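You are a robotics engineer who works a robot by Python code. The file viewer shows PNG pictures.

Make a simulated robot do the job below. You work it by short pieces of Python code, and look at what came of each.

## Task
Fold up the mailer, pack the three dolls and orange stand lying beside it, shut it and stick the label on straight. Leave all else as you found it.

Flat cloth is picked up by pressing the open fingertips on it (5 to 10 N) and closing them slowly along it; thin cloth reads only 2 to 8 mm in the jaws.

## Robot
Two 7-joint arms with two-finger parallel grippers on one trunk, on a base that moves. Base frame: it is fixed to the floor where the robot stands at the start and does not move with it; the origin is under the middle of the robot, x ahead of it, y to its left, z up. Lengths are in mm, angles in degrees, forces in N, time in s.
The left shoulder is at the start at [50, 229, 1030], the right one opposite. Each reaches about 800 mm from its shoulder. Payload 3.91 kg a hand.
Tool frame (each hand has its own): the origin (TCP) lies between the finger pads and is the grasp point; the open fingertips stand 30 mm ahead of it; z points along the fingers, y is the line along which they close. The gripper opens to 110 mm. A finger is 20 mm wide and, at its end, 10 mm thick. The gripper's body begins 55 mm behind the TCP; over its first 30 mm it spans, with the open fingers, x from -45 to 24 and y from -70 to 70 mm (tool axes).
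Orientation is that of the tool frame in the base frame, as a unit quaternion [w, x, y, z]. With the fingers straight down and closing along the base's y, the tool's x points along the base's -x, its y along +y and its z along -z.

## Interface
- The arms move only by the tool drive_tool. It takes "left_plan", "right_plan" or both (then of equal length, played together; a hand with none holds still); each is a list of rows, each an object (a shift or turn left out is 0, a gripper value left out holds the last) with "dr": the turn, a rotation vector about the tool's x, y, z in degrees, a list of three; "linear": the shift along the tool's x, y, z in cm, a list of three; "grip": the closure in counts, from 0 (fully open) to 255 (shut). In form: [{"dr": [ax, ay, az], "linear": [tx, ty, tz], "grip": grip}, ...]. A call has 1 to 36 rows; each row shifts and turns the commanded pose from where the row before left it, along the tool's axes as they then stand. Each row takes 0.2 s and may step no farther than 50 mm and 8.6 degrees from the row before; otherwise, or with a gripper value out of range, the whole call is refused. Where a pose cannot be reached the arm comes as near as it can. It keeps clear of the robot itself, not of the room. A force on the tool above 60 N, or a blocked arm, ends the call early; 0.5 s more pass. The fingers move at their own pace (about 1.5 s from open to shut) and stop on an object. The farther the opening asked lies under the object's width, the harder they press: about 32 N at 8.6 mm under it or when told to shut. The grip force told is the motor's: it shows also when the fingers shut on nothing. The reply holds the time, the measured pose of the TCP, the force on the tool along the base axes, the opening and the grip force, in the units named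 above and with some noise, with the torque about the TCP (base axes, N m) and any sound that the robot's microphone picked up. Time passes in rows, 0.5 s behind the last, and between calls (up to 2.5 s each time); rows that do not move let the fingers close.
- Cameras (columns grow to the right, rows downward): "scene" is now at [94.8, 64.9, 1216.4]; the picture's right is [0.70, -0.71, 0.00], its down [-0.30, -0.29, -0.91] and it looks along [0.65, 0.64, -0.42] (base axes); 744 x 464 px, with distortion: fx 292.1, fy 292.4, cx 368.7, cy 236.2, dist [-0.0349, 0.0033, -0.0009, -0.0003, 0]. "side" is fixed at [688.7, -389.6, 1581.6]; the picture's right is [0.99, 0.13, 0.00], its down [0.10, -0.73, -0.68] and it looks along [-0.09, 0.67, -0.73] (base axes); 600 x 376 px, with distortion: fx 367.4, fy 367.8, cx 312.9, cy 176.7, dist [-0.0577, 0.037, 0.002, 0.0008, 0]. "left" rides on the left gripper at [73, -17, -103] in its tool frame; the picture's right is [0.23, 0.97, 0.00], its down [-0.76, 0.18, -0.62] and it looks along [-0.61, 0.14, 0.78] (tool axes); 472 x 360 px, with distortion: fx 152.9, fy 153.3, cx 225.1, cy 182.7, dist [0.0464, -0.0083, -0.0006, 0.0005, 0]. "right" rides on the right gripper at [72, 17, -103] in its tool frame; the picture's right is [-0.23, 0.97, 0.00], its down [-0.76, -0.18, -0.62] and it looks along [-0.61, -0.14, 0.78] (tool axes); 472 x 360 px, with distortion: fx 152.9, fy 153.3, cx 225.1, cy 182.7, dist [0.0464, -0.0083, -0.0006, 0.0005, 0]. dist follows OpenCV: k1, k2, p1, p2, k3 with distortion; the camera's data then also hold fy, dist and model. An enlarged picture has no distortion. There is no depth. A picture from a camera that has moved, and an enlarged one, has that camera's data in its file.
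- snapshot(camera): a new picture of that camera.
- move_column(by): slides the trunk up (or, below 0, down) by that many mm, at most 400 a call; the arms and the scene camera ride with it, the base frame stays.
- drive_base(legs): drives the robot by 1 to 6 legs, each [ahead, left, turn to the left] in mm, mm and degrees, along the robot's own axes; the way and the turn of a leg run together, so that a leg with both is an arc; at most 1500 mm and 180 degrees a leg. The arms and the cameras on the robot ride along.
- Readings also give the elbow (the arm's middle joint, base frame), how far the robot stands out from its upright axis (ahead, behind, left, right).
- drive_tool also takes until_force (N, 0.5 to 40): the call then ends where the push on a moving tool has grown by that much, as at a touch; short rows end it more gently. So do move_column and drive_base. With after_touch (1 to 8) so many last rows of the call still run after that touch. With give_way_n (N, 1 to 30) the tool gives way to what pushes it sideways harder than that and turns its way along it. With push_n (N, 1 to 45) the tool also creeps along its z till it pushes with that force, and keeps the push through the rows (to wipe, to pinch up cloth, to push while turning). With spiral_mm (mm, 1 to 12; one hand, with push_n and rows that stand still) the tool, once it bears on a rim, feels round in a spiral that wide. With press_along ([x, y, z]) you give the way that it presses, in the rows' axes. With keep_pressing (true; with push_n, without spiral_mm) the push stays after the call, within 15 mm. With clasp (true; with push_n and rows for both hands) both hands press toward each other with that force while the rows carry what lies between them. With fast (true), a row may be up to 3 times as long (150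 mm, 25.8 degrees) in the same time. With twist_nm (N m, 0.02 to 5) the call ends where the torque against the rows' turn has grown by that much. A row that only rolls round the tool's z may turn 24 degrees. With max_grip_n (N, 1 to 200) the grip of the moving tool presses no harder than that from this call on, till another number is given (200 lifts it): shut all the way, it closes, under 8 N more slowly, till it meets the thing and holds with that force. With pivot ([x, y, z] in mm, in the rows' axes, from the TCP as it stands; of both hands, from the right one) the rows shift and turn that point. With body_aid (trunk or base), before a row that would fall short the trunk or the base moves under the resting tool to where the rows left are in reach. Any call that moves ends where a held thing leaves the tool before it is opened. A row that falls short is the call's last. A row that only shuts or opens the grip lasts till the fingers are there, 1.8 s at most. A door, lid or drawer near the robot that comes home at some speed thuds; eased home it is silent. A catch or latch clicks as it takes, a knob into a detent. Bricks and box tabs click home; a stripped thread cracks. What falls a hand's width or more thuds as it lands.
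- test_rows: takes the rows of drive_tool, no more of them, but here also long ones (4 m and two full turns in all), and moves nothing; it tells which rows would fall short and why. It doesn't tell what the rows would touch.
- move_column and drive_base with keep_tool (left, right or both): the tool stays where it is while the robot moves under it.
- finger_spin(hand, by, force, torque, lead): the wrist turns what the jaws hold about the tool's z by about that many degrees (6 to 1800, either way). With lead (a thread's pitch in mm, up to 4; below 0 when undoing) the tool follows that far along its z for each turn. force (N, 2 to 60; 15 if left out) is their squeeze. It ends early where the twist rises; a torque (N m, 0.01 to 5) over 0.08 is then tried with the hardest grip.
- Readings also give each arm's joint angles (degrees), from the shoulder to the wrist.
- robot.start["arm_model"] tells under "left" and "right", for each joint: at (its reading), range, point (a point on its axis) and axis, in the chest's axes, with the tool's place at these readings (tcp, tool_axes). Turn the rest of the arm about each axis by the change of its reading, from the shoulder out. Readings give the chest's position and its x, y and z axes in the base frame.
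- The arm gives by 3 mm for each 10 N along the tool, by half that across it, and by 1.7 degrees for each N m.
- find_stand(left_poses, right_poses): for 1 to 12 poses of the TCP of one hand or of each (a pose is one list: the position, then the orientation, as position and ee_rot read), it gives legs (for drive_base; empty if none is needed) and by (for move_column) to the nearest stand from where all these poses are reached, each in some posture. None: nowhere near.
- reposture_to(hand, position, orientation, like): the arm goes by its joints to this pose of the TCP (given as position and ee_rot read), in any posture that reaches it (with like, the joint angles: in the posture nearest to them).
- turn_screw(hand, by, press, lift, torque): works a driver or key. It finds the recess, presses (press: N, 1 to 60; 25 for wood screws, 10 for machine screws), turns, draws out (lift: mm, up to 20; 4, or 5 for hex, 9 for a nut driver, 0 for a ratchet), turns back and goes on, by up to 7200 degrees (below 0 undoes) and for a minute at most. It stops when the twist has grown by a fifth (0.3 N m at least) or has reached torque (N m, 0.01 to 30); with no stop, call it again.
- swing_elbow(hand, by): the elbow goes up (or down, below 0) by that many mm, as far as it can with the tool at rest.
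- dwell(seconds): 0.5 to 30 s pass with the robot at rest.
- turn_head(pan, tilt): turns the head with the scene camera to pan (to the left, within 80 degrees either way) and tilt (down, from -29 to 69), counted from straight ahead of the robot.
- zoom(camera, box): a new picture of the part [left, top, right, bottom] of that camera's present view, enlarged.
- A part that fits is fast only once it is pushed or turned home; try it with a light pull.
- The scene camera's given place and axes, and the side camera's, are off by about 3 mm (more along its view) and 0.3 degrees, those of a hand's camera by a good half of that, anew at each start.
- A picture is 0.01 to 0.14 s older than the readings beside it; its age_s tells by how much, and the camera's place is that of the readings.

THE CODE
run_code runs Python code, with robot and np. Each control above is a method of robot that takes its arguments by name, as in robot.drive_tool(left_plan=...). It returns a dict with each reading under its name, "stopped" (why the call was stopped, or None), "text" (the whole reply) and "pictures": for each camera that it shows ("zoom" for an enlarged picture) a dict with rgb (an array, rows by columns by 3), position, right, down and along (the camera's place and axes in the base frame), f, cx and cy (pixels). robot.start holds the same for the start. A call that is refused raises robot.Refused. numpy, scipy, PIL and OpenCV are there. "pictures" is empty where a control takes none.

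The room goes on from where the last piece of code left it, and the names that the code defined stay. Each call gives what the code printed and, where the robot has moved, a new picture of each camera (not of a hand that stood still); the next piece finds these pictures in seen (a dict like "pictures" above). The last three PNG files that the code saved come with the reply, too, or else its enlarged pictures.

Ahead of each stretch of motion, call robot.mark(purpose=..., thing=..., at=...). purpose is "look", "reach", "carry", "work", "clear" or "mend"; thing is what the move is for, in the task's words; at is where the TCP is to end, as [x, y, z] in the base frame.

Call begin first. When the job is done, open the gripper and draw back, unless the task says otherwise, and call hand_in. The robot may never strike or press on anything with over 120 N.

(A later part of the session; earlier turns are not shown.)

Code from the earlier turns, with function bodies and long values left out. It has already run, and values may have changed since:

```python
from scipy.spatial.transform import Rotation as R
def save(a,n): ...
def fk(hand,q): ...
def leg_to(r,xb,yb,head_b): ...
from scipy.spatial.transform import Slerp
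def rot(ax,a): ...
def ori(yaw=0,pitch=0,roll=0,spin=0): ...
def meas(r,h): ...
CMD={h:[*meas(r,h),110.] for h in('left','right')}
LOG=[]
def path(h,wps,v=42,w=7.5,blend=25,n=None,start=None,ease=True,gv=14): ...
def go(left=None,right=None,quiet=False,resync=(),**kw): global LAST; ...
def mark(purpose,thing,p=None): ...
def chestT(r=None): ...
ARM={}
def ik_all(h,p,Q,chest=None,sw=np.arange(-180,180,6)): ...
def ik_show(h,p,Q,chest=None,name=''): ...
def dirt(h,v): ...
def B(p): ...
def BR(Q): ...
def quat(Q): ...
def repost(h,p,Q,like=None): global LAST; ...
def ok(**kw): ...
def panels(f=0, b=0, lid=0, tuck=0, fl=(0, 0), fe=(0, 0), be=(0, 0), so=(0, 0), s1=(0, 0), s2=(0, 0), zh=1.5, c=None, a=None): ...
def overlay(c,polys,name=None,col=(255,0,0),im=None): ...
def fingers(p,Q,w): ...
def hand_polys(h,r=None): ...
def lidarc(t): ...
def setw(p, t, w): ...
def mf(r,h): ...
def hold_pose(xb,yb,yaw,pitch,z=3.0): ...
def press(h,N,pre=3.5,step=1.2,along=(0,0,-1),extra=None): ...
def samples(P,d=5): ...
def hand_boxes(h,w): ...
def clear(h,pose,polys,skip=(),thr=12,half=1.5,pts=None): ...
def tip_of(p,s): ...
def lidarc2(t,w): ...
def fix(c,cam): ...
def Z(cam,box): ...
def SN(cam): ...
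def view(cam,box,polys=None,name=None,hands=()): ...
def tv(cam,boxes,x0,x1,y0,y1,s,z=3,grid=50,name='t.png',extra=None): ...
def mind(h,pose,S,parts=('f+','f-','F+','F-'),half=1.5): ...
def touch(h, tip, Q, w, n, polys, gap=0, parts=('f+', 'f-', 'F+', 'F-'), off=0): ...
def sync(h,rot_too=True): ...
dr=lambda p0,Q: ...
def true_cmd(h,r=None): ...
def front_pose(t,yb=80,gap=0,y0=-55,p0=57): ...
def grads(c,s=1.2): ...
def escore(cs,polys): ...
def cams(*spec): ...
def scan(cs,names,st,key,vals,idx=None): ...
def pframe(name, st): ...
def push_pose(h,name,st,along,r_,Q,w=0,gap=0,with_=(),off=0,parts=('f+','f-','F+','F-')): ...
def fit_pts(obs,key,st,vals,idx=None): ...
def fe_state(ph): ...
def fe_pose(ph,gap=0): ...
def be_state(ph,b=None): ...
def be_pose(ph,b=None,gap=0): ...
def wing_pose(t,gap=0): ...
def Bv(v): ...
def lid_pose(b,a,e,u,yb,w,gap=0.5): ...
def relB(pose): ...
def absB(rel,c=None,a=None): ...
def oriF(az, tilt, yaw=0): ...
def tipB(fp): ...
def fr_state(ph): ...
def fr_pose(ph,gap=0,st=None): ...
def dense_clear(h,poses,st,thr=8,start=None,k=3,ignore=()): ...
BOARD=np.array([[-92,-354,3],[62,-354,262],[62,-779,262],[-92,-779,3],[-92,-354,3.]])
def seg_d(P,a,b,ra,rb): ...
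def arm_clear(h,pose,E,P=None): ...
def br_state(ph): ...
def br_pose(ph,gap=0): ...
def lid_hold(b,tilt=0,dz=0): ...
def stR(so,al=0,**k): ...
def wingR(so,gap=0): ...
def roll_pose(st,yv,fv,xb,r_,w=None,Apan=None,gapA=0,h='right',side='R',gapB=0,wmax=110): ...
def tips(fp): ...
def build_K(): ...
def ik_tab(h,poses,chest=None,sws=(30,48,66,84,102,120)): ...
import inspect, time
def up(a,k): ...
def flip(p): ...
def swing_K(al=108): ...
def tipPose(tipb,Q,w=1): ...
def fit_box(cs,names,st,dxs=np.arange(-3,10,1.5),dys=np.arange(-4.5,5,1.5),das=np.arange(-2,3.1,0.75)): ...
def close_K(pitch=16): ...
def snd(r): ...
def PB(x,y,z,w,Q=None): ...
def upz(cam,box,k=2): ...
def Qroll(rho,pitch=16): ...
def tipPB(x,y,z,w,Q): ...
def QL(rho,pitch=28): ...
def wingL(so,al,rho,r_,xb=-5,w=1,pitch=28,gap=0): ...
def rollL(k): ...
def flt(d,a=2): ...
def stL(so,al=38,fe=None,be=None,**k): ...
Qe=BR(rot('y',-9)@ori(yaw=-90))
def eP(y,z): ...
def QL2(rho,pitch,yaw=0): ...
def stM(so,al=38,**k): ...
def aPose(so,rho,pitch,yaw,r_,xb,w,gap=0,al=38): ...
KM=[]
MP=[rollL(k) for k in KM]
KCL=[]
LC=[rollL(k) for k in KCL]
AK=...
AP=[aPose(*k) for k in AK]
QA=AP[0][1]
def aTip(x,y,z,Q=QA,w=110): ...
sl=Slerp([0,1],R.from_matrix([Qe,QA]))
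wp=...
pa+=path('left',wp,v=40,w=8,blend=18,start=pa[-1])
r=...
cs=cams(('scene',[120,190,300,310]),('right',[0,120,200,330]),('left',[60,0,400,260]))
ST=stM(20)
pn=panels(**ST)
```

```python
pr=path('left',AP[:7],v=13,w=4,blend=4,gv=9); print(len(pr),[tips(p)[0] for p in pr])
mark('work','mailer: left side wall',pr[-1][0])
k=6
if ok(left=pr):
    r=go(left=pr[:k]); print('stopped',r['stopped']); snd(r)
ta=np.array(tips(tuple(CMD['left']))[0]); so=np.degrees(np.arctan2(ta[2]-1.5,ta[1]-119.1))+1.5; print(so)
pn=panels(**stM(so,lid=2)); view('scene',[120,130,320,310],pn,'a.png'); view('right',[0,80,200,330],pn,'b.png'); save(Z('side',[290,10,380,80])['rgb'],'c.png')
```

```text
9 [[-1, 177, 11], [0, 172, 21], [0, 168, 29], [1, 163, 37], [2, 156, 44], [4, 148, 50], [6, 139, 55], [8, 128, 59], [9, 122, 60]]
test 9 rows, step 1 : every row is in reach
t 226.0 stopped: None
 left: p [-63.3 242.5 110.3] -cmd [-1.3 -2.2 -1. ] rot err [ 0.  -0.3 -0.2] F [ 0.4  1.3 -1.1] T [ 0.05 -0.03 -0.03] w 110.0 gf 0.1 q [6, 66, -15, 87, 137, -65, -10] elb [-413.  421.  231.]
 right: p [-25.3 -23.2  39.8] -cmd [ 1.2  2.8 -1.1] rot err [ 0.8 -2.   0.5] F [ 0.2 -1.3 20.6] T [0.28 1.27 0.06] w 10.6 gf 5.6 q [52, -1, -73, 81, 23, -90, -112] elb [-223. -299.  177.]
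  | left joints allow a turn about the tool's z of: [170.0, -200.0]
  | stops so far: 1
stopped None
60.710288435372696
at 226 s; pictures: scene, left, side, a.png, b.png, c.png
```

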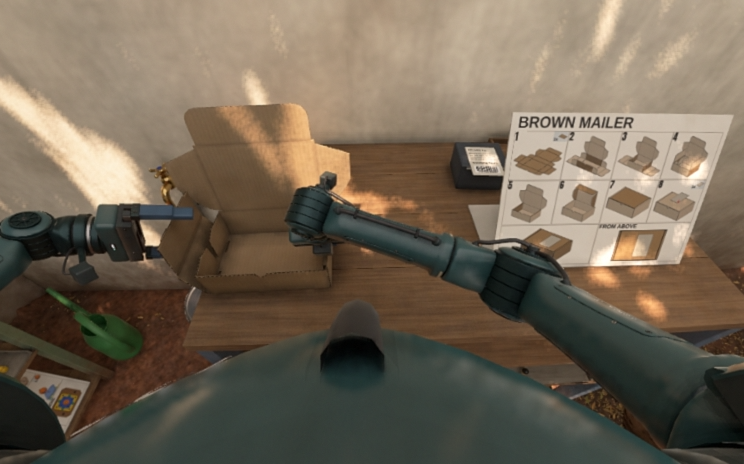

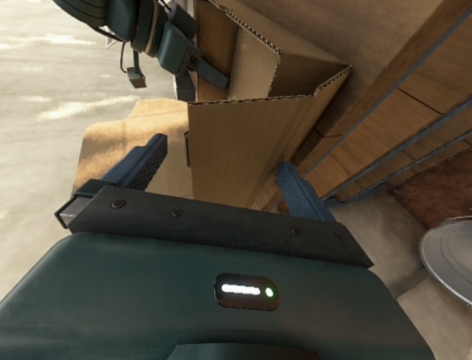

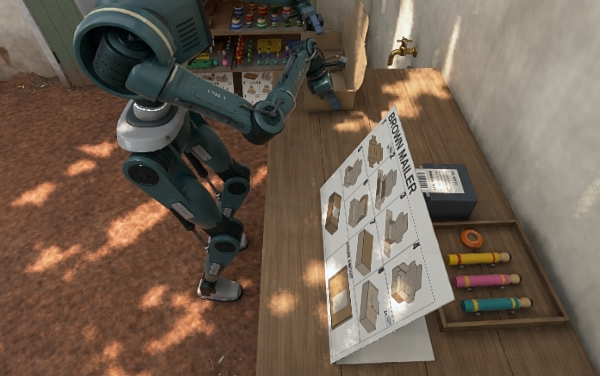

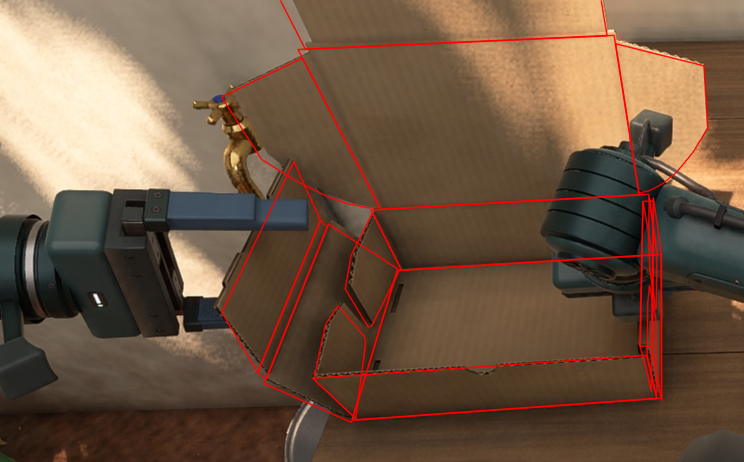

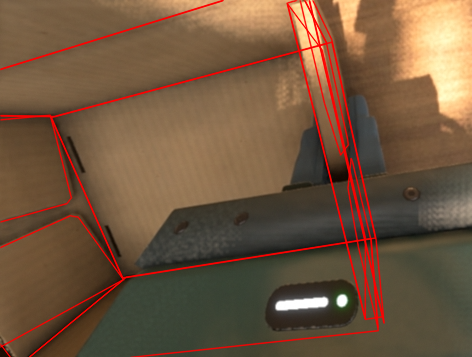

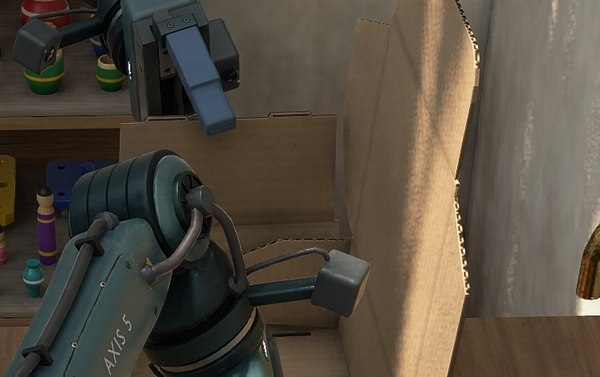

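```python
p1=pr[k:]; r=go(left=p1); print('stopped',r['stopped'])
pn=panels(**stM(90,lid=0)); view('scene',[120,130,320,310],pn,'a.png',hands=('left',)); view('left',[100,0,400,240],pn,'b.png')
```

```text
t 226.8 stopped: None
 left: p [-56.4 218.5 119.9] -cmd [ 0.3  0.1 -0.1] rot err [-0.2 -0.1 -0. ] F [-1.6  1.9  0.5] T [0.09 0.04 0.02] w 109.9 gf 0.3 q [11, 64, -18, 89, 133, -64, -8] elb [-403.  415.  225.]
 right: p [-25.3 -23.2  39.8] -cmd [ 1.2  2.8 -1.1] rot err [ 0.8 -2.   0.5] F [ 0.7 -1.9 20.7] T [0.26 1.34 0.04] w 10.6 gf 5.6 q [52, -1, -73, 81, 23, -90, -112] elb [-223. -299.  177.]
  | left joints allow a turn about the tool's z of: [170.0, -190.0]
  | stops so far: 1
stopped None
at 227 s; pictures: scene, left, side, a.png, b.png
```

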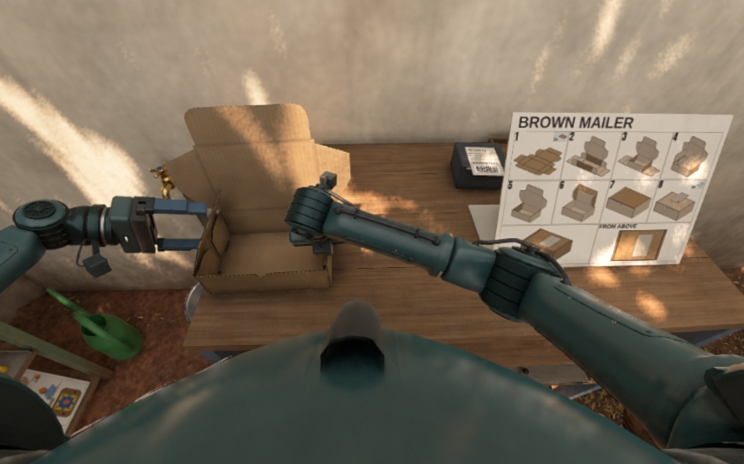

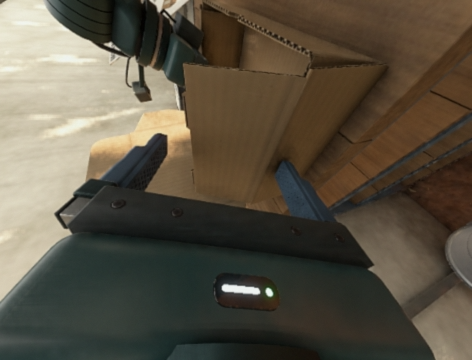

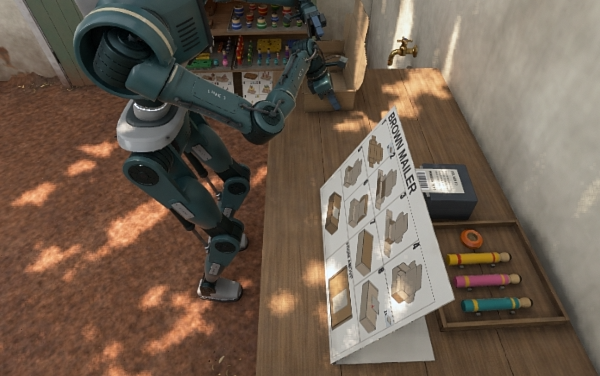

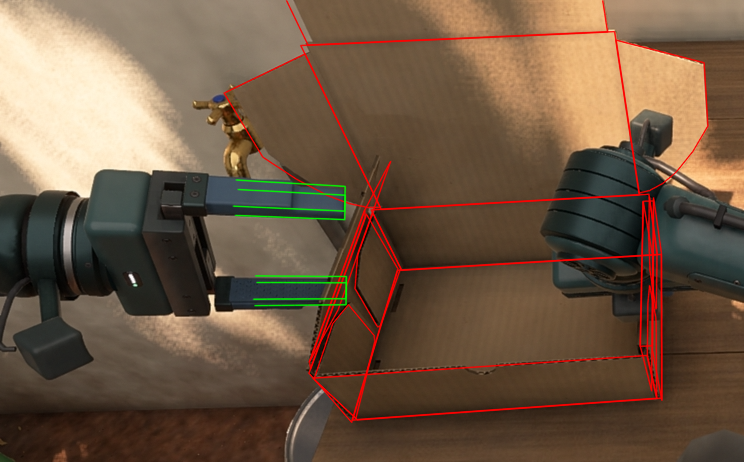

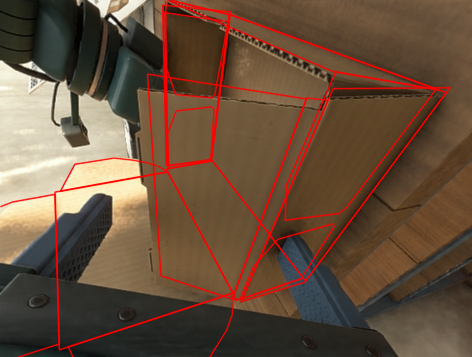

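```python
c1=[aPose(90.5,73,12,9,54,10,102),aPose(91,75,12,9,54,10,88),aPose(91,73,13,8,54,11,74),aPose(91,66,14,7,53,12,68)]
print([tips(p) for p in c1])
pr=c1+path('left',MP+LC[:2],v=11,w=5.5,blend=4,gv=6,start=c1[-1]); print(len(pr),[round(p[2]) for p in pr])
if ok(left=pr):
    mark('work','mailer: left inner wall',pr[-1][0])
    r=go(left=pr); print('stopped',r['stopped']); snd(r)
pn=panels(**stM(90.5,122,lid=0)); view('scene',[140,150,340,310],pn,'a.png'); view('left',[100,0,400,240],pn,'b.png'); save(Z('right',[0,120,200,330])['rgb'],'c.png')
```

```text
[[[9, 122, 60], [-6, 89, 156]], [[9, 121, 60], [-5, 96, 143]], [[10, 121, 60], [-3, 97, 129]], [[11, 120, 59], [0, 91, 119]]]
15 [102, 88, 74, 68, 68, 67, 65, 64, 62, 60, 58, 56, 55, 54, 53]
test 15 rows, step 1 : every row is in reach
t 230.4 stopped: None
 left: p [-42.1 193.7  75.2] -cmd [ 0.5 -0.7  1. ] rot err [-0.1 -0.4 -0.2] F [-0.2 -0.8  3.2] T [-0.05 -0.01  0.01] w 53.5 gf 1.4 q [25, 66, -38, 114, 60, -59, 40] elb [-376.  413.  244.]
 right: p [-25.2 -23.4  39.8] -cmd [ 1.3  2.6 -1.1] rot err [ 1.  -2.1  0.5] F [ 0.6 -1.6 20.5] T [ 0.2   1.32 -0.04] w 10.6 gf 5.7 q [52, -1, -73, 81, 23, -90, -112] elb [-223. -299.  177.]
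  | left joints allow a turn about the tool's z of: [220.0, -190.0]
  | stops so far: 1
stopped None
at 230 s; pictures: scene, left, side, a.png, b.png, c.png
```

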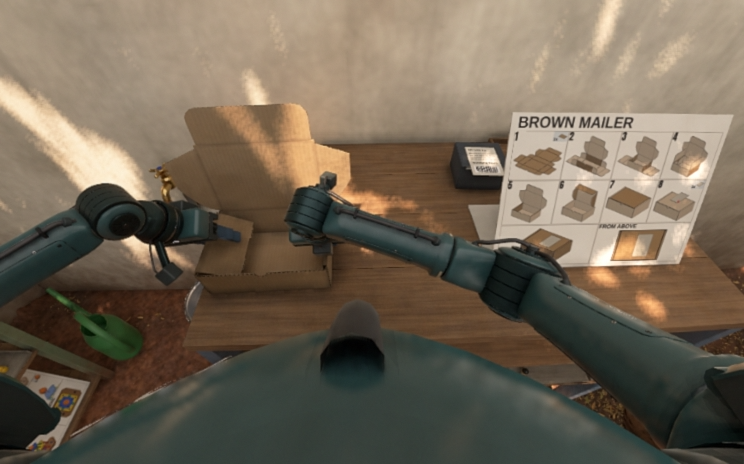

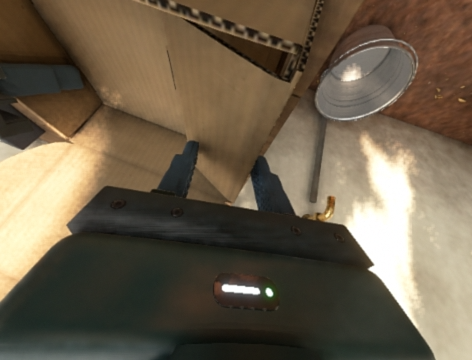

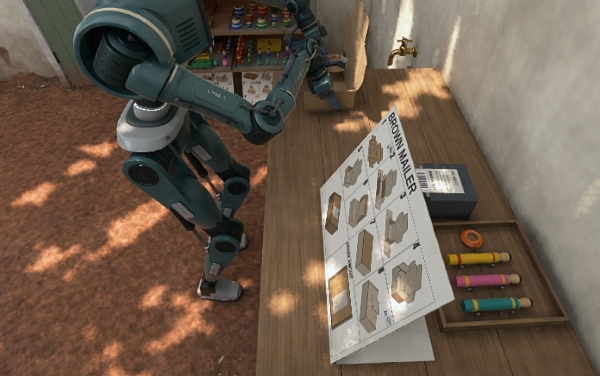

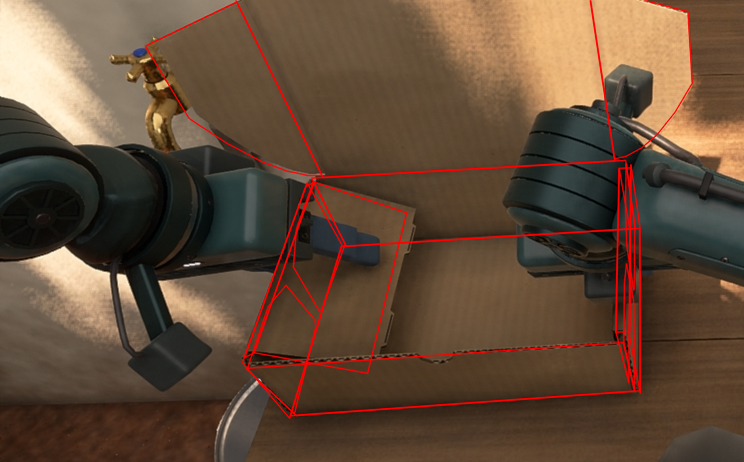

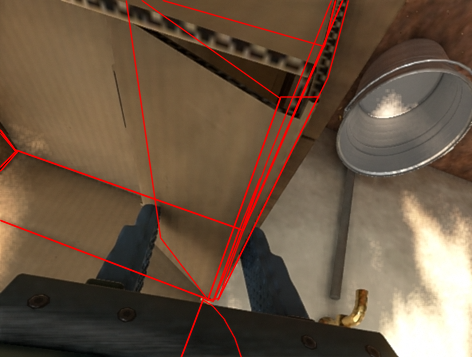

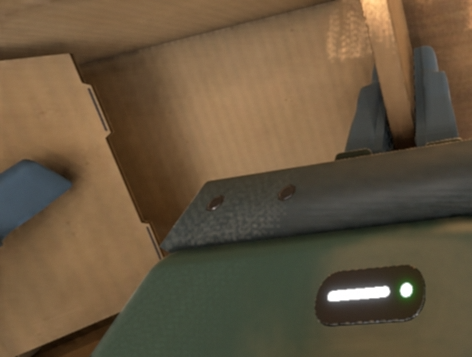

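```python
def QLb(rho,pitch=28): return BR(QL(rho,pitch))
pr=path('left',LC[2:5],v=8,w=4,blend=3,gv=6)
fin=[tipPB(26,109.5,19.5,22,QLb(1.5)),tipPB(26,112.7,20,17,QLb(-0.5)),tipPB(26,115.5,20.5,12,QLb(-2)),tipPB(26,117,20.5,6,QLb(-3)),tipPB(26,117.5,20.5,0,QLb(-3))]
pr+=fin; print([tips(p) for p in pr],[round(p[2]) for p in pr])
if ok(left=pr):
    mark('work','mailer: left inner wall tabs',pr[-1][0])
    r=go(left=pr+[pr[-1]]*3); print('stopped',r['stopped']); snd(r); print(mf(r,'left'),mf(r,'right'))
c,a=upz('right',[20,150,110,280]); save(np.clip(a.astype(float)*1.6,0,255).astype(np.uint8),'a.png'); save(Z('scene',[175,215,255,300])['rgb'],'b.png')
```

```text
[[[26, 120, 39], [20, 70, 51]], [[26, 121, 33], [21, 72, 42]], [[26, 120, 27], [23, 77, 34]], [[26, 121, 23], [24, 82, 27]], [[26, 120, 20], [25, 88, 23]], [[26, 120, 19], [25, 90, 21]], [[26, 120, 19], [26, 99, 20]], [[26, 121, 20], [26, 104, 20]], [[26, 121, 21], [26, 110, 20]], [[26, 120, 21], [26, 114, 20]], [[26, 118, 20], [26, 118, 20]]] [52, 49, 44, 38, 33, 30, 22, 17, 12, 6, 0]
test 11 rows, step 1 : every row is in reach
t 233.3 stopped: None
 left: p [-39.6 205.2  51.8] -cmd [ 0.2 -2.5  4.8] rot err [ 2.2 -0.6  0.3] F [-3.5  3.2  9.1] T [-1.04 -0.21 -0.82] w 9.3 gf 32.7 q [28, 59, -43, 115, 39, -74, 50] elb [-354.  398.  218.]
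 right: p [-25.3 -23.6  39.8] -cmd [ 1.2  2.4 -1.1] rot err [ 1.  -2.1  0.5] F [ 1.4 -2.1 19.5] T [ 0.21  1.38 -0.02] w 10.6 gf 6.2 q [52, -1, -73, 81, 23, -90, -112] elb [-223. -299.  177.]
  | left_mean force: [-4.54, 2.73, 8.59]
  | right_mean force: [1.98, -2.19, 19.63]
  | left joints allow a turn about the tool's z of: [240.0, -180.0]
  | stops so far: 1
stopped None
[-3.98  3.49  8.59] [ 1.56 -2.51 19.63]
at 233 s; pictures: scene, left, side, a.png, b.png
```

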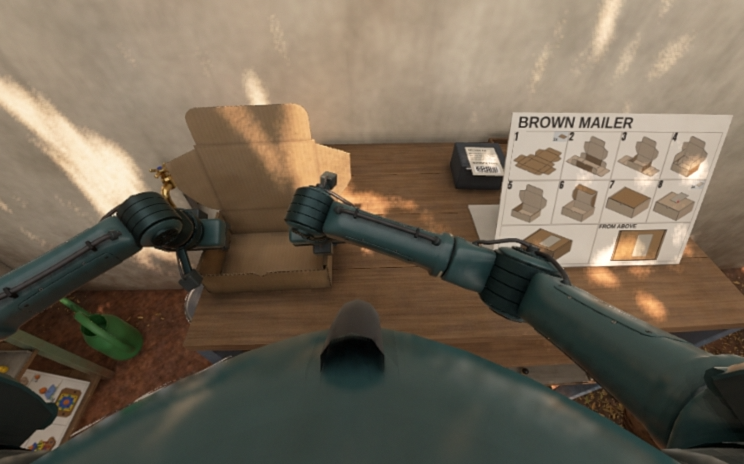

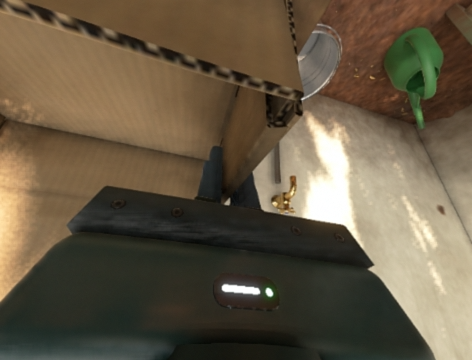

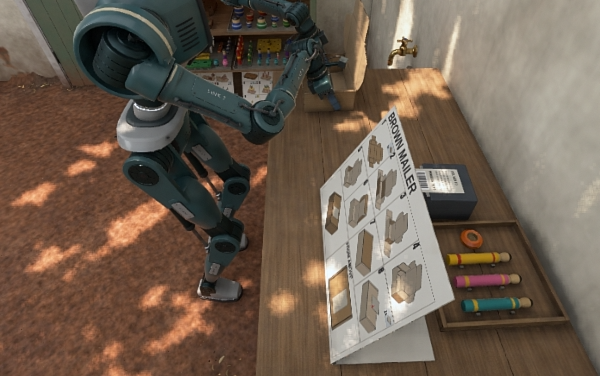

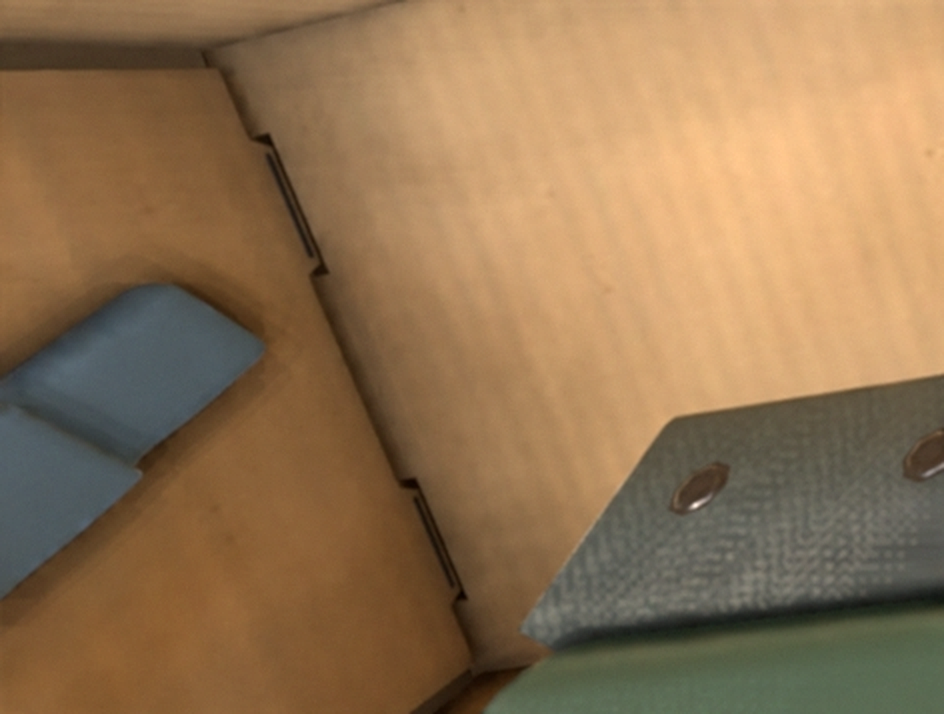

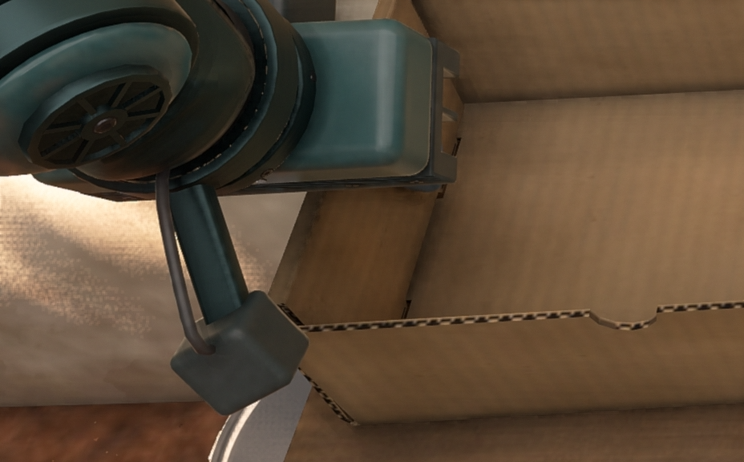

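```python
print({k:v for k,v in clear('left',tipPB(26,117,10,10,QLb(-3)),panels(**stM(90,180,f=83)),thr=20).items() if k[0] not in 'fF'})
pe=tipPB(26,117,22,9.5,QLb(-3))
r=go(left=[pe]*2,quiet=True); snd(r)
r=go(left=[(pe[0],pe[1],None)]*8,push_n=25,press_along=dirt('left',(0,0,-1))); print('stopped',r['stopped']); snd(r)
print(tips((meas(r,'left')[0],meas(r,'left')[1],10)))
c,a=upz('right',[20,150,110,280]); save(np.clip(a.astype(float)*1.6,0,255).astype(np.uint8),'a.png')
```

```text
{'cam:front': 7.9, 'body:feL': 0.6, 'cam:feL': 11.9, 'body:soL': 0.6, 'cam:soL': 13.3, 'body:spL': 0.2, 'cam:spL': 14.6, 'body:inL': 0.1, 'cam:inL': 14.7}
t 236.1 stopped: None
 left: p [-39.9 204.7  33.5] -cmd [ -0.1  -2.5 -15. ] rot err [ 1.1 -0.2 -0. ] F [-3.7  3.9 23. ] T [-0.5   0.61 -0.41] w 11.6 gf 6.6 q [27, 58, -44, 112, 37, -73, 50] elb [-355.  389.  206.]
 right: p [-25.3 -23.4  39.8] -cmd [ 1.2  2.6 -1.1] rot err [ 1.  -2.1  0.5] F [ 3.6 -0.7 18.9] T [0.24 1.42 0.04] w 10.6 gf 5.0 q [52, -1, -73, 81, 23, -90, -112] elb [-223. -299.  177.]
  | left_mean force: [-2.0, 2.03, 13.32]
  | right_mean force: [2.36, -0.5, 19.5]
  | left joints allow a turn about the tool's z of: [240.0, -180.0]
  | heard: click, click
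  | stops so far: 1
stopped None
>> heard: click, click
[[26, 119, 7], [26, 109, 7]]
at 236 s; pictures: scene, left, side, a.png
```

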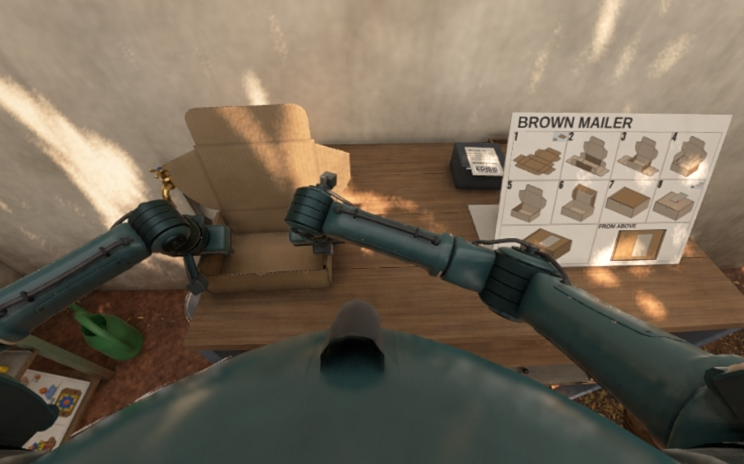

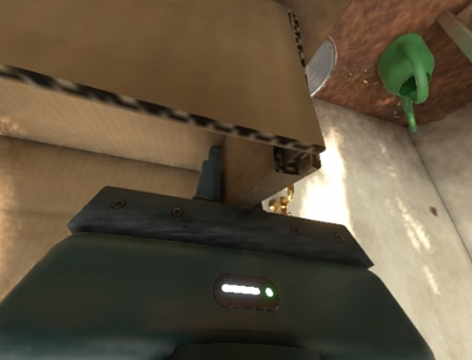

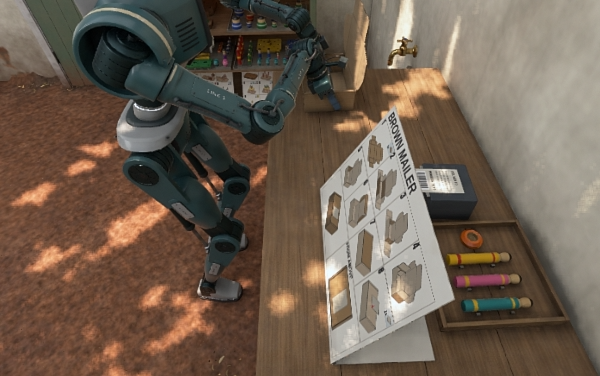

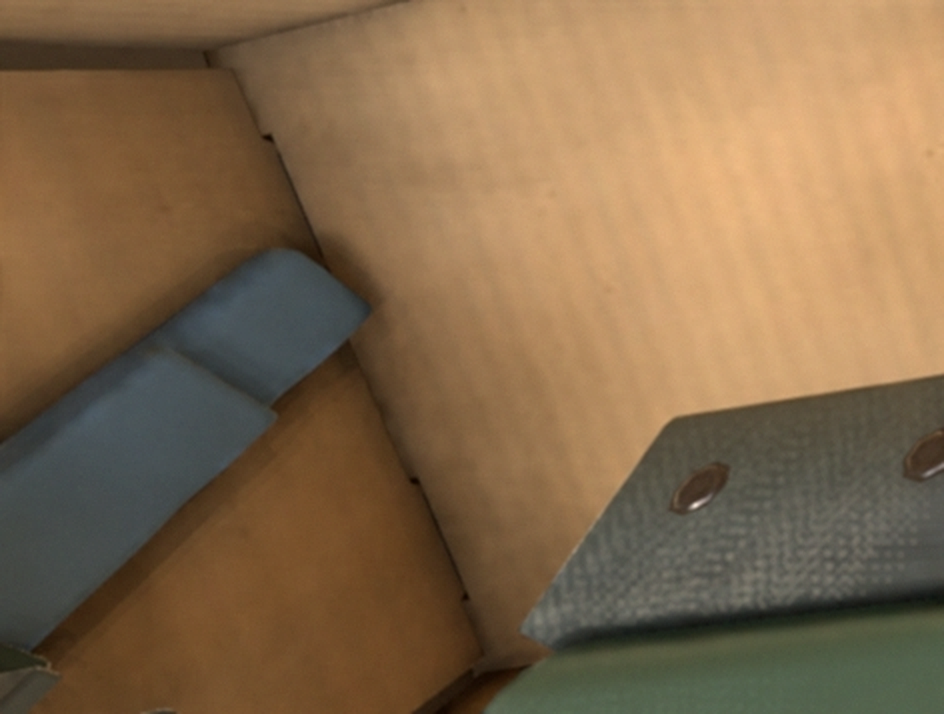

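```python
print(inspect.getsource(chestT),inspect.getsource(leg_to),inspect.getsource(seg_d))
print(ARM['right']['rg'].round(0).tolist()); print(np.round(BOARD,0)); print(chestT())
a=ARM['right']; print(np.round(a['P'],0), a['wt'], a['d'][[0,-1]])
def chestAt(x,y,head,z): return (np.array([x,y,z],float),rot('z',head))
zc=chestT()[0][2]+58
for head in (45,60,75):
  for lean in (0,12):
    ch=chestAt(-522,-440,head,zc); s=''
    for nm,(x,y) in dict(stand=(244,-533),yel=(225,-588),teal=(225,-691)).items():
        Q=ori(pitch=lean); p=np.array([x,y,9.])-30*Q[:,2]
        o,d=ik_all('right',p,Q,ch,sw=np.arange(90,271,10))
        c=[(arm_clear('right',(p,Q,40),k['E']),k['s'],round(k['m'])) for k in o]
        good=sorted(set((k[1],k[0],k[2]) for k in c if k[0]>5 and k[2]>4))
        s+='\n   %s d=%.0f %s'%(nm,d,[(int(g[0]),int(g[1]),g[2]) for g in good][:14])
    print(head,lean,s)
```

```text
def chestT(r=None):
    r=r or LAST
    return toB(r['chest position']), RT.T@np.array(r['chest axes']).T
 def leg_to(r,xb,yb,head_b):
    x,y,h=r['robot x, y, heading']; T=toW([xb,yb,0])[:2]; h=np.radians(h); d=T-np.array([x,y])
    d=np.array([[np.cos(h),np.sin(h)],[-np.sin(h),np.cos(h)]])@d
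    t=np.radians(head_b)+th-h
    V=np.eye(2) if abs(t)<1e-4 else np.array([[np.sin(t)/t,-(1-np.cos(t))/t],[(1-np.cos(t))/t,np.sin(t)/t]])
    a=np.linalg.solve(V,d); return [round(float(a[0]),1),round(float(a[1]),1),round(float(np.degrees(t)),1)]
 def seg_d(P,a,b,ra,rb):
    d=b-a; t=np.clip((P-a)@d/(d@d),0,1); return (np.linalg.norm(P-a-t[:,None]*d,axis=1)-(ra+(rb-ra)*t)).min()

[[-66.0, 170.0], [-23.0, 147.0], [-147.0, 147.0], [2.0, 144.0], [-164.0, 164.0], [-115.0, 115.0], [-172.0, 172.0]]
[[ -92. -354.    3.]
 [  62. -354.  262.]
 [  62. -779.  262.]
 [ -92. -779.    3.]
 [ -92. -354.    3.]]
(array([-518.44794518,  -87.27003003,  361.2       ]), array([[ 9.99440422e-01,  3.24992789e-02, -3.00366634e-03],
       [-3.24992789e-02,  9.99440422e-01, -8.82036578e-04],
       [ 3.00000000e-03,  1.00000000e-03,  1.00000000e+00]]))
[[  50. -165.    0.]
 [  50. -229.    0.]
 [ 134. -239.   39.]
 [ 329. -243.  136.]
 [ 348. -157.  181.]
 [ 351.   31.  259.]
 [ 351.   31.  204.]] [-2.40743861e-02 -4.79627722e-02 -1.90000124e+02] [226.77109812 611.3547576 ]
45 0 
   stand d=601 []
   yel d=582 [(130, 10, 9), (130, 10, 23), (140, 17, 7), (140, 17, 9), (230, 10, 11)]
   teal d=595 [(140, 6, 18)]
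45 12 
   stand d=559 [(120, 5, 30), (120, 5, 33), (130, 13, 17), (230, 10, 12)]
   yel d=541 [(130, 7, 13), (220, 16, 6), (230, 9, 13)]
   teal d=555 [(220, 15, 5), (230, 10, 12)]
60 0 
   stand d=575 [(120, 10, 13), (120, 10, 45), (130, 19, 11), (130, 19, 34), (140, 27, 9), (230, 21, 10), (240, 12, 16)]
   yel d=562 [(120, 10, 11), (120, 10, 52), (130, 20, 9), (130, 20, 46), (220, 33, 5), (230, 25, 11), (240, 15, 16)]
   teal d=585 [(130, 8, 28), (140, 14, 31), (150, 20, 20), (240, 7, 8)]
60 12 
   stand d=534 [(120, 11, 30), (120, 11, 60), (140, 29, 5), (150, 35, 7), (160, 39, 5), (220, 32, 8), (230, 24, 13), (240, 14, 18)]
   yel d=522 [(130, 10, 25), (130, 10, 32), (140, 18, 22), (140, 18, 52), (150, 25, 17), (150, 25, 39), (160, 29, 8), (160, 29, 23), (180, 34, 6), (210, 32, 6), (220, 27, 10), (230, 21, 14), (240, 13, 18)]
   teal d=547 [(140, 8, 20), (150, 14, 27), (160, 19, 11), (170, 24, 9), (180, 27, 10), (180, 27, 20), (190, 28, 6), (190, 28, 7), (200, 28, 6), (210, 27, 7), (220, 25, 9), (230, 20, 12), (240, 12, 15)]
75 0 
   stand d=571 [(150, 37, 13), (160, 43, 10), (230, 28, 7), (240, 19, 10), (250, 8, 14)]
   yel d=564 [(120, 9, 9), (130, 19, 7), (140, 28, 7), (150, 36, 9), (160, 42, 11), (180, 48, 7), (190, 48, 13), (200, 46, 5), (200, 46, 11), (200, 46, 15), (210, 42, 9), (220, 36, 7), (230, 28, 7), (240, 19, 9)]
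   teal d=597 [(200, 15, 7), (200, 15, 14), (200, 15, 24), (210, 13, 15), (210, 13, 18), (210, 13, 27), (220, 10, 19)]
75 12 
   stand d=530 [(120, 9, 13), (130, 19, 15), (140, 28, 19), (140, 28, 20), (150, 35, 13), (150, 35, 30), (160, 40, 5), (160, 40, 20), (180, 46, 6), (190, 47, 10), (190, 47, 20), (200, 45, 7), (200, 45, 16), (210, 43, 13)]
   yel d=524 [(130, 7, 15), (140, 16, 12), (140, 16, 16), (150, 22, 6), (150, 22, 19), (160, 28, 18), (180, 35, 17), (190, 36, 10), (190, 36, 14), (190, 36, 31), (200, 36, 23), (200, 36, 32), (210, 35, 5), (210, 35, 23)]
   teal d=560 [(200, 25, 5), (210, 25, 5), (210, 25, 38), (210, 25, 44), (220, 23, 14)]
at 236 s; pictures: none, as the robot has not moved
```

```python
c=Z('side',[425,215,575,335]); save(up(c['rgb'],2),'a.png'); cTray=c
def bestfor(h,ch,p,Q,sws=np.arange(100,201,10)):
    o,d=ik_all(h,p,Q,ch,sw=sws)
    c=[(min(arm_clear(h,(p,Q,40),k['E']),1.5*k['m']+8),arm_clear(h,(p,Q,40),k['E']),k['s'],k['m'],k['q']) for k in o]
    return (max(c,key=lambda x:x[0]) if c else (-99,0,0,0,None)),d
t0=time.time()
for h,heads in(('right',(50,60,70,80)),('left',(-80,-95,-110))):
  for head in heads:
    ch=chestAt(-522,-445,head,zc)
    for lean in (0,8,16):
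        s=''
        for nm,(x,y) in dict(yel=(232,-588),teal=(232,-691)).items():
            for fl in (0,180):
                Q=ori(pitch=lean,spin=fl); p=np.array([x,y,9.])-30*Q[:,2]
                b,d=bestfor(h,ch,p,Q)
                s+=' | %s/%d d%.0f cl%.0f s%d m%.0f'%(nm,fl,d,b[1],b[2],b[3])
        print(h,head,lean,s)
print(time.time()-t0)
s=SN('scene'); save(up(Z('scene',[600,300,744,464])['rgb'],2),'b.png')
```

```text
right 50 0  | yel/0 d580 cl20 s140 m9 | yel/180 d580 cl20 s140 m9 | teal/0 d595 cl12 s150 m7 | teal/180 d595 cl12 s150 m7
right 50 8  | yel/0 d552 cl17 s130 m16 | yel/180 d552 cl17 s130 m16 | teal/0 d567 cl14 s140 m4 | teal/180 d567 cl14 s140 m4
right 50 16  | yel/0 d526 cl4 s130 m7 | yel/180 d526 cl4 s130 m7 | teal/0 d543 cl14 s160 m4 | teal/180 d542 cl14 s160 m4
right 60 0  | yel/0 d568 cl19 s130 m8 | yel/180 d568 cl19 s130 m49 | teal/0 d590 cl17 s150 m19 | teal/180 d590 cl17 s150 m36
right 60 8  | yel/0 d541 cl34 s150 m20 | yel/180 d541 cl34 s150 m20 | teal/0 d564 cl23 s150 m23 | teal/180 d564 cl32 s170 m19
right 60 16  | yel/0 d515 cl25 s160 m15 | yel/180 d515 cl28 s170 m16 | teal/0 d539 cl22 s180 m22 | teal/180 d539 cl22 s180 m22
right 70 0  | yel/0 d566 cl36 s150 m23 | yel/180 d566 cl46 s170 m32 | teal/0 d595 cl20 s190 m18 | teal/180 d595 cl20 s190 m32
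right 70 8  | yel/0 d539 cl34 s150 m30 | yel/180 d539 cl46 s180 m32 | teal/0 d569 cl35 s200 m23 | teal/180 d569 cl35 s200 m23
right 70 16  | yel/0 d514 cl32 s190 m22 | yel/180 d514 cl32 s190 m22 | teal/0 d546 cl24 s200 m31 | teal/180 d546 cl24 s200 m31
right 80 0  | yel/0 d574 cl41 s200 m19 | yel/180 d574 cl41 s200 m38 | teal/0 d610 cl-8 s190 m11 | teal/180 d610 cl-8 s190 m11
right 80 8  | yel/0 d547 cl44 s200 m31 | yel/180 d547 cl45 s190 m33 | teal/0 d584 cl1 s130 m2 | teal/180 d584 cl1 s130 m5
right 80 16  | yel/0 d523 cl30 s200 m46 | yel/180 d523 cl30 s200 m46 | teal/0 d562 cl-4 s140 m1 | teal/180 d562 cl-4 s140 m4
left -80 0  | yel/0 d569 cl27 s130 m30 | yel/180 d569 cl27 s130 m40 | teal/0 d602 cl8 s150 m8 | teal/180 d602 cl9 s150 m8
left -80 8  | yel/0 d542 cl31 s130 m10 | yel/180 d542 cl31 s130 m10 | teal/0 d576 cl23 s140 m8 | teal/180 d576 cl23 s140 m8
left -80 16  | yel/0 d518 cl30 s150 m19 | yel/180 d518 cl30 s150 m19 | teal/0 d553 cl16 s130 m19 | teal/180 d553 cl16 s130 m19
left -95 0  | yel/0 d568 cl43 s160 m12 | yel/180 d568 cl46 s180 m38 | teal/0 d590 cl22 s150 m22 | teal/180 d590 cl22 s150 m27
left -95 8  | yel/0 d540 cl44 s160 m22 | yel/180 d540 cl45 s170 m47 | teal/0 d564 cl34 s150 m35 | teal/180 d564 cl34 s150 m36
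left -95 16  | yel/0 d515 cl30 s170 m30 | yel/180 d515 cl30 s170 m44 | teal/0 d540 cl25 s160 m33 | teal/180 d539 cl25 s160 m33
left -110 0  | yel/0 d588 cl8 s130 m5 | yel/180 d588 cl8 s130 m5 | teal/0 d600 cl11 s180 m3 | teal/180 d600 cl11 s180 m3
left -110 8  | yel/0 d560 cl22 s140 m6 | yel/180 d560 cl22 s140 m6 | teal/0 d572 cl22 s200 m10 | teal/180 d572 cl25 s190 m10
left -110 16  | yel/0 d534 cl16 s150 m5 | yel/180 d534 cl16 s150 m5 | teal/0 d547 cl18 s170 m11 | teal/180 d547 cl18 s170 m11
3.7700963020324707
at 236 s; pictures: a.png, b.png
```

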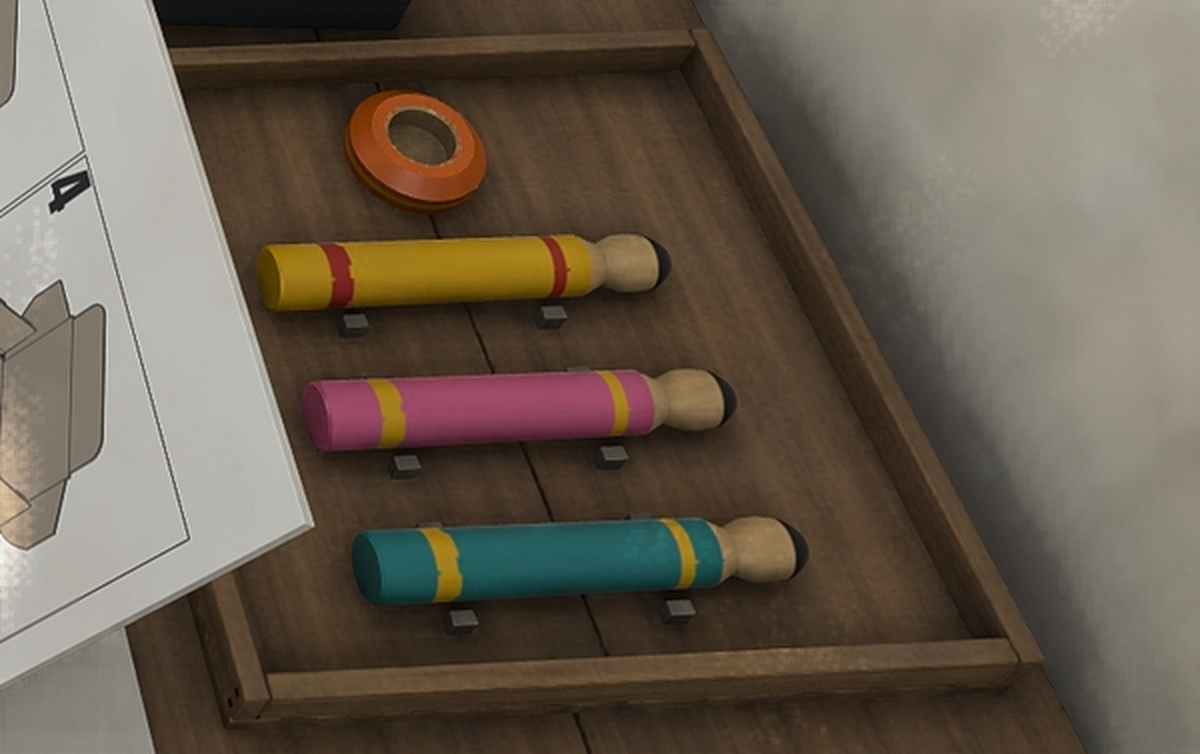

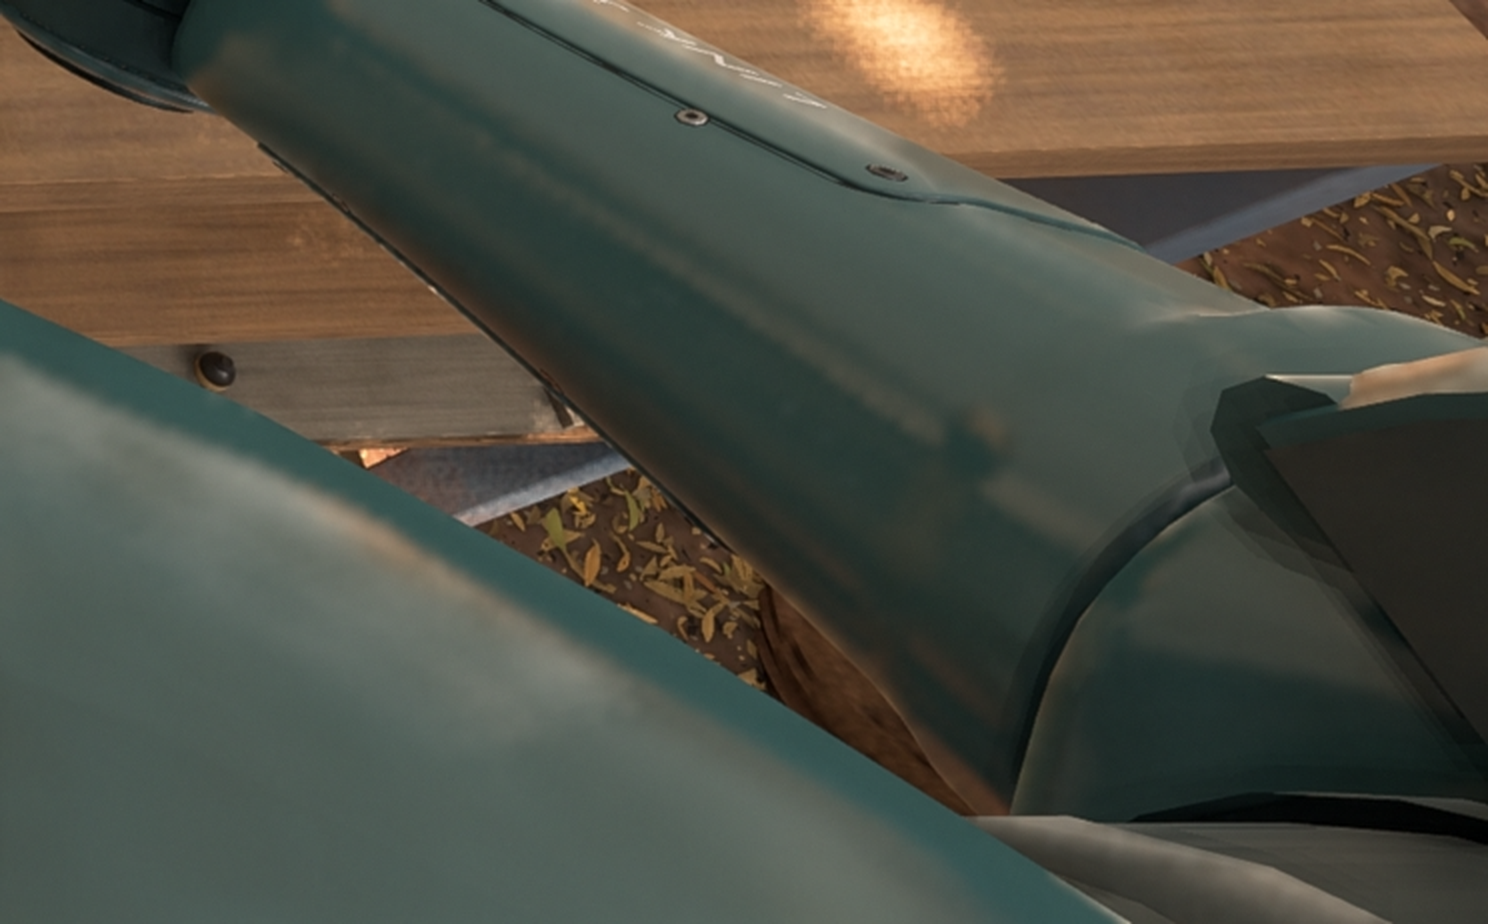

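```python
def fkT(h,q,ch):
    p,Q,pts,ax=fk(h,q); cp,cR=ch; return cp+cR@p,cR@Q,cp+pts@cR.T,ax@cR.T
def simulate(h,q0,poses,ch,sub=4,kmid=0,W=None,qrest=None):
    q=np.array(q0,float); out=[]; rg=ARM[h]['rg']; mid=rg.mean(1) if qrest is None else np.array(qrest,float); W=np.ones(7) if W is None else np.array(W,float)
    pp,Qp_,_,_=fkT(h,q,ch)
    for (p,Q,*_) in poses:
        sl=Slerp([0,1],R.from_matrix([Qp_,Q]))
        for s in np.arange(1,sub+1)/sub:
            pt=pp+(p-pp)*s; Qt=sl(s).as_matrix()
            for it in range(3):
                pc,Qc,pts,ax=fkT(h,q,ch)
                J=np.r_[np.cross(ax,pc-pts).T/1000,ax.T]; e=np.r_[(pt-pc)/1000,R.from_matrix(Qt@Qc.T).as_rotvec()]
                Jw=J/W; Jp=(Jw.T@np.linalg.inv(Jw@J.T+1e-6*np.eye(6)))
                dq=Jp@e
                if it==0 and kmid: dq+=(np.eye(7)-Jp@J)@(np.radians(mid-q)*kmid/sub)
                q=q+np.degrees(dq)
        pp,Qp_=p,Q; out.append(q.copy())
    return np.array(out)
ch0=chestT()
i=[k for k,r_ in enumerate(LOG) if abs(r_['time_s']-224.4)<0.2][0]
qs=LOG[i-1]['left_joint angles']; qe=LOG[i]['left_joint angles']; print(qs,qe,len(pa))
for km in (0,0.01,0.03,0.1):
    print(km,simulate('left',qs,pa[3:],ch0,kmid=km)[-1].round())
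print(robot.start['left_joint angles'],robot.start['right_joint angles'])
for km in (0.01,0.03,0.1):
    print('rest',km,simulate('left',qs,pa[3:],ch0,kmid=km,qrest=robot.start['left_joint angles'])[-1].round())
```

```text
[45.1, 52.7, -52.8, 107.5, 58.7, -90.4, -40.8] [7.6, 57.8, -14.8, 68.5, 142.6, -78.1, -22.3] 24
0 [ 12.  61. -24.  67. 149. -76. -26.]
0.01 [  9.  58. -17.  67. 143. -78. -23.]
0.03 [  7.  51.  -5.  67. 132. -83. -18.]
0.1 [  9.  37.  16.  67. 110. -95. -10.]
[18.2, 107.5, 2.2, 98.2, 110.4, -107.6, 8.9] [114.7, 6.0, -69.8, 85.7, -65.1, 112.6, -90.7]
rest 0.01 [ 10.  59. -18.  67. 144. -78. -23.]
rest 0.03 [  8.  54. -10.  67. 137. -81. -20.]
rest 0.1 [  7.  49.  -1.  67. 128. -85. -16.]
at 236 s; pictures: none, as the robot has not moved
```

```python
def lst(h,ch,p,Q,sws,mm=8):
    o,d=ik_all(h,p,Q,ch,sw=np.array(sws)); print(' d=%.0f'%d)
    for k in o:
        if k['m']>mm: print('   s',k['s'],k['q'].round().astype(int).tolist(),'m%.0f'%k['m'],'cl',arm_clear(h,(p,Q,40),k['E']),'E',k['E'].round().astype(int).tolist())
ch=chestAt(-522,-445,68,zc)
for nm,tp,Q in (('pink',(232,-640,9),ori(pitch=8)),('pink flipped',(232,-640,9),ori(pitch=8,spin=180)),('pink high',(225,-640,300),ori(pitch=8))):
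    print(nm,end=''); lst('right',ch,np.array(tp,float)-30*Q[:,2],Q,(130,150,170,190))
for yaw in (90,-90):
    Q=rot('x',0)@ori(yaw=yaw,pitch=10*np.sign(yaw)); print('box',yaw,Q[:,2].round(2),end=''); lst('right',ch,np.array([-60,-60,8.])-30*Q[:,2],Q,(60,90,120,150))
```

```text
pink d=551
   s 130 [93, 107, -137, 59, 114, -45, 13] m10 cl 13.6 E [-42, -669, 401]
   s 150 [62, 101, -125, 59, 138, -37, 4] m22 cl 28.7 E [-22, -639, 429]
   s 190 [-49, 102, -50, 59, 21, 33, 150] m17 cl 42.6 E [11, -556, 443]
   s 190 [131, 78, 130, 59, 21, 33, 150] m17 cl 42.6 E [11, -556, 443]
pink flipped d=551
   s 130 [93, 107, -137, 59, -66, 45, 13] m10 cl 13.6 E [-42, -669, 401]
   s 150 [62, 101, -125, 59, -42, 37, 4] m22 cl 28.7 E [-22, -639, 429]
   s 170 [3, 98, -83, 59, -12, 32, -12] m49 cl 38.5 E [-3, -599, 443]
   s 190 [-49, 102, -50, 59, 21, 33, -30] m17 cl 42.7 E [11, -556, 443]
   s 190 [131, 78, 130, 59, 21, 33, -30] m17 cl 42.7 E [11, -556, 443]
pink high d=519
   s 130 [37, 130, -73, 71, 128, -69, 10] m17 cl 233.1 E [-99, -676, 572]
   s 150 [20, 133, -77, 71, 148, -62, 1] m14 cl 233.1 E [-93, -633, 607]
   s 190 [-12, 137, -87, 71, 15, 58, 154] m10 cl 233.1 E [-63, -528, 626]
box 90 [ 0.    0.17 -0.98] d=490
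   s 60 [39, 39, -45, 81, 52, -80, 4] m35 cl 29.6 E [-55, -399, 236]
   s 90 [63, 48, -85, 81, 72, -63, 14] m52 cl 39.0 E [-16, -380, 319]
   s 120 [89, 42, -127, 81, -88, 43, -163] m9 cl 98.5 E [-18, -336, 403]
   s 120 [89, 42, -127, 81, 92, -43, 17] m20 cl 98.5 E [-18, -336, 403]
box -90 [-0.    0.17 -0.98] d=490
   s 60 [39, 39, -45, 81, -128, 80, 4] m35 cl 29.6 E [-55, -399, 236]
   s 90 [63, 48, -85, 81, -108, 63, 14] m52 cl 39.0 E [-16, -380, 319]
   s 120 [89, 42, -127, 81, -88, 43, 17] m20 cl 98.5 E [-18, -336, 403]
   s 120 [89, 42, -127, 81, 92, -43, -163] m9 cl 98.5 E [-18, -336, 403]
at 236 s; pictures: none, as the robot has not moved
```

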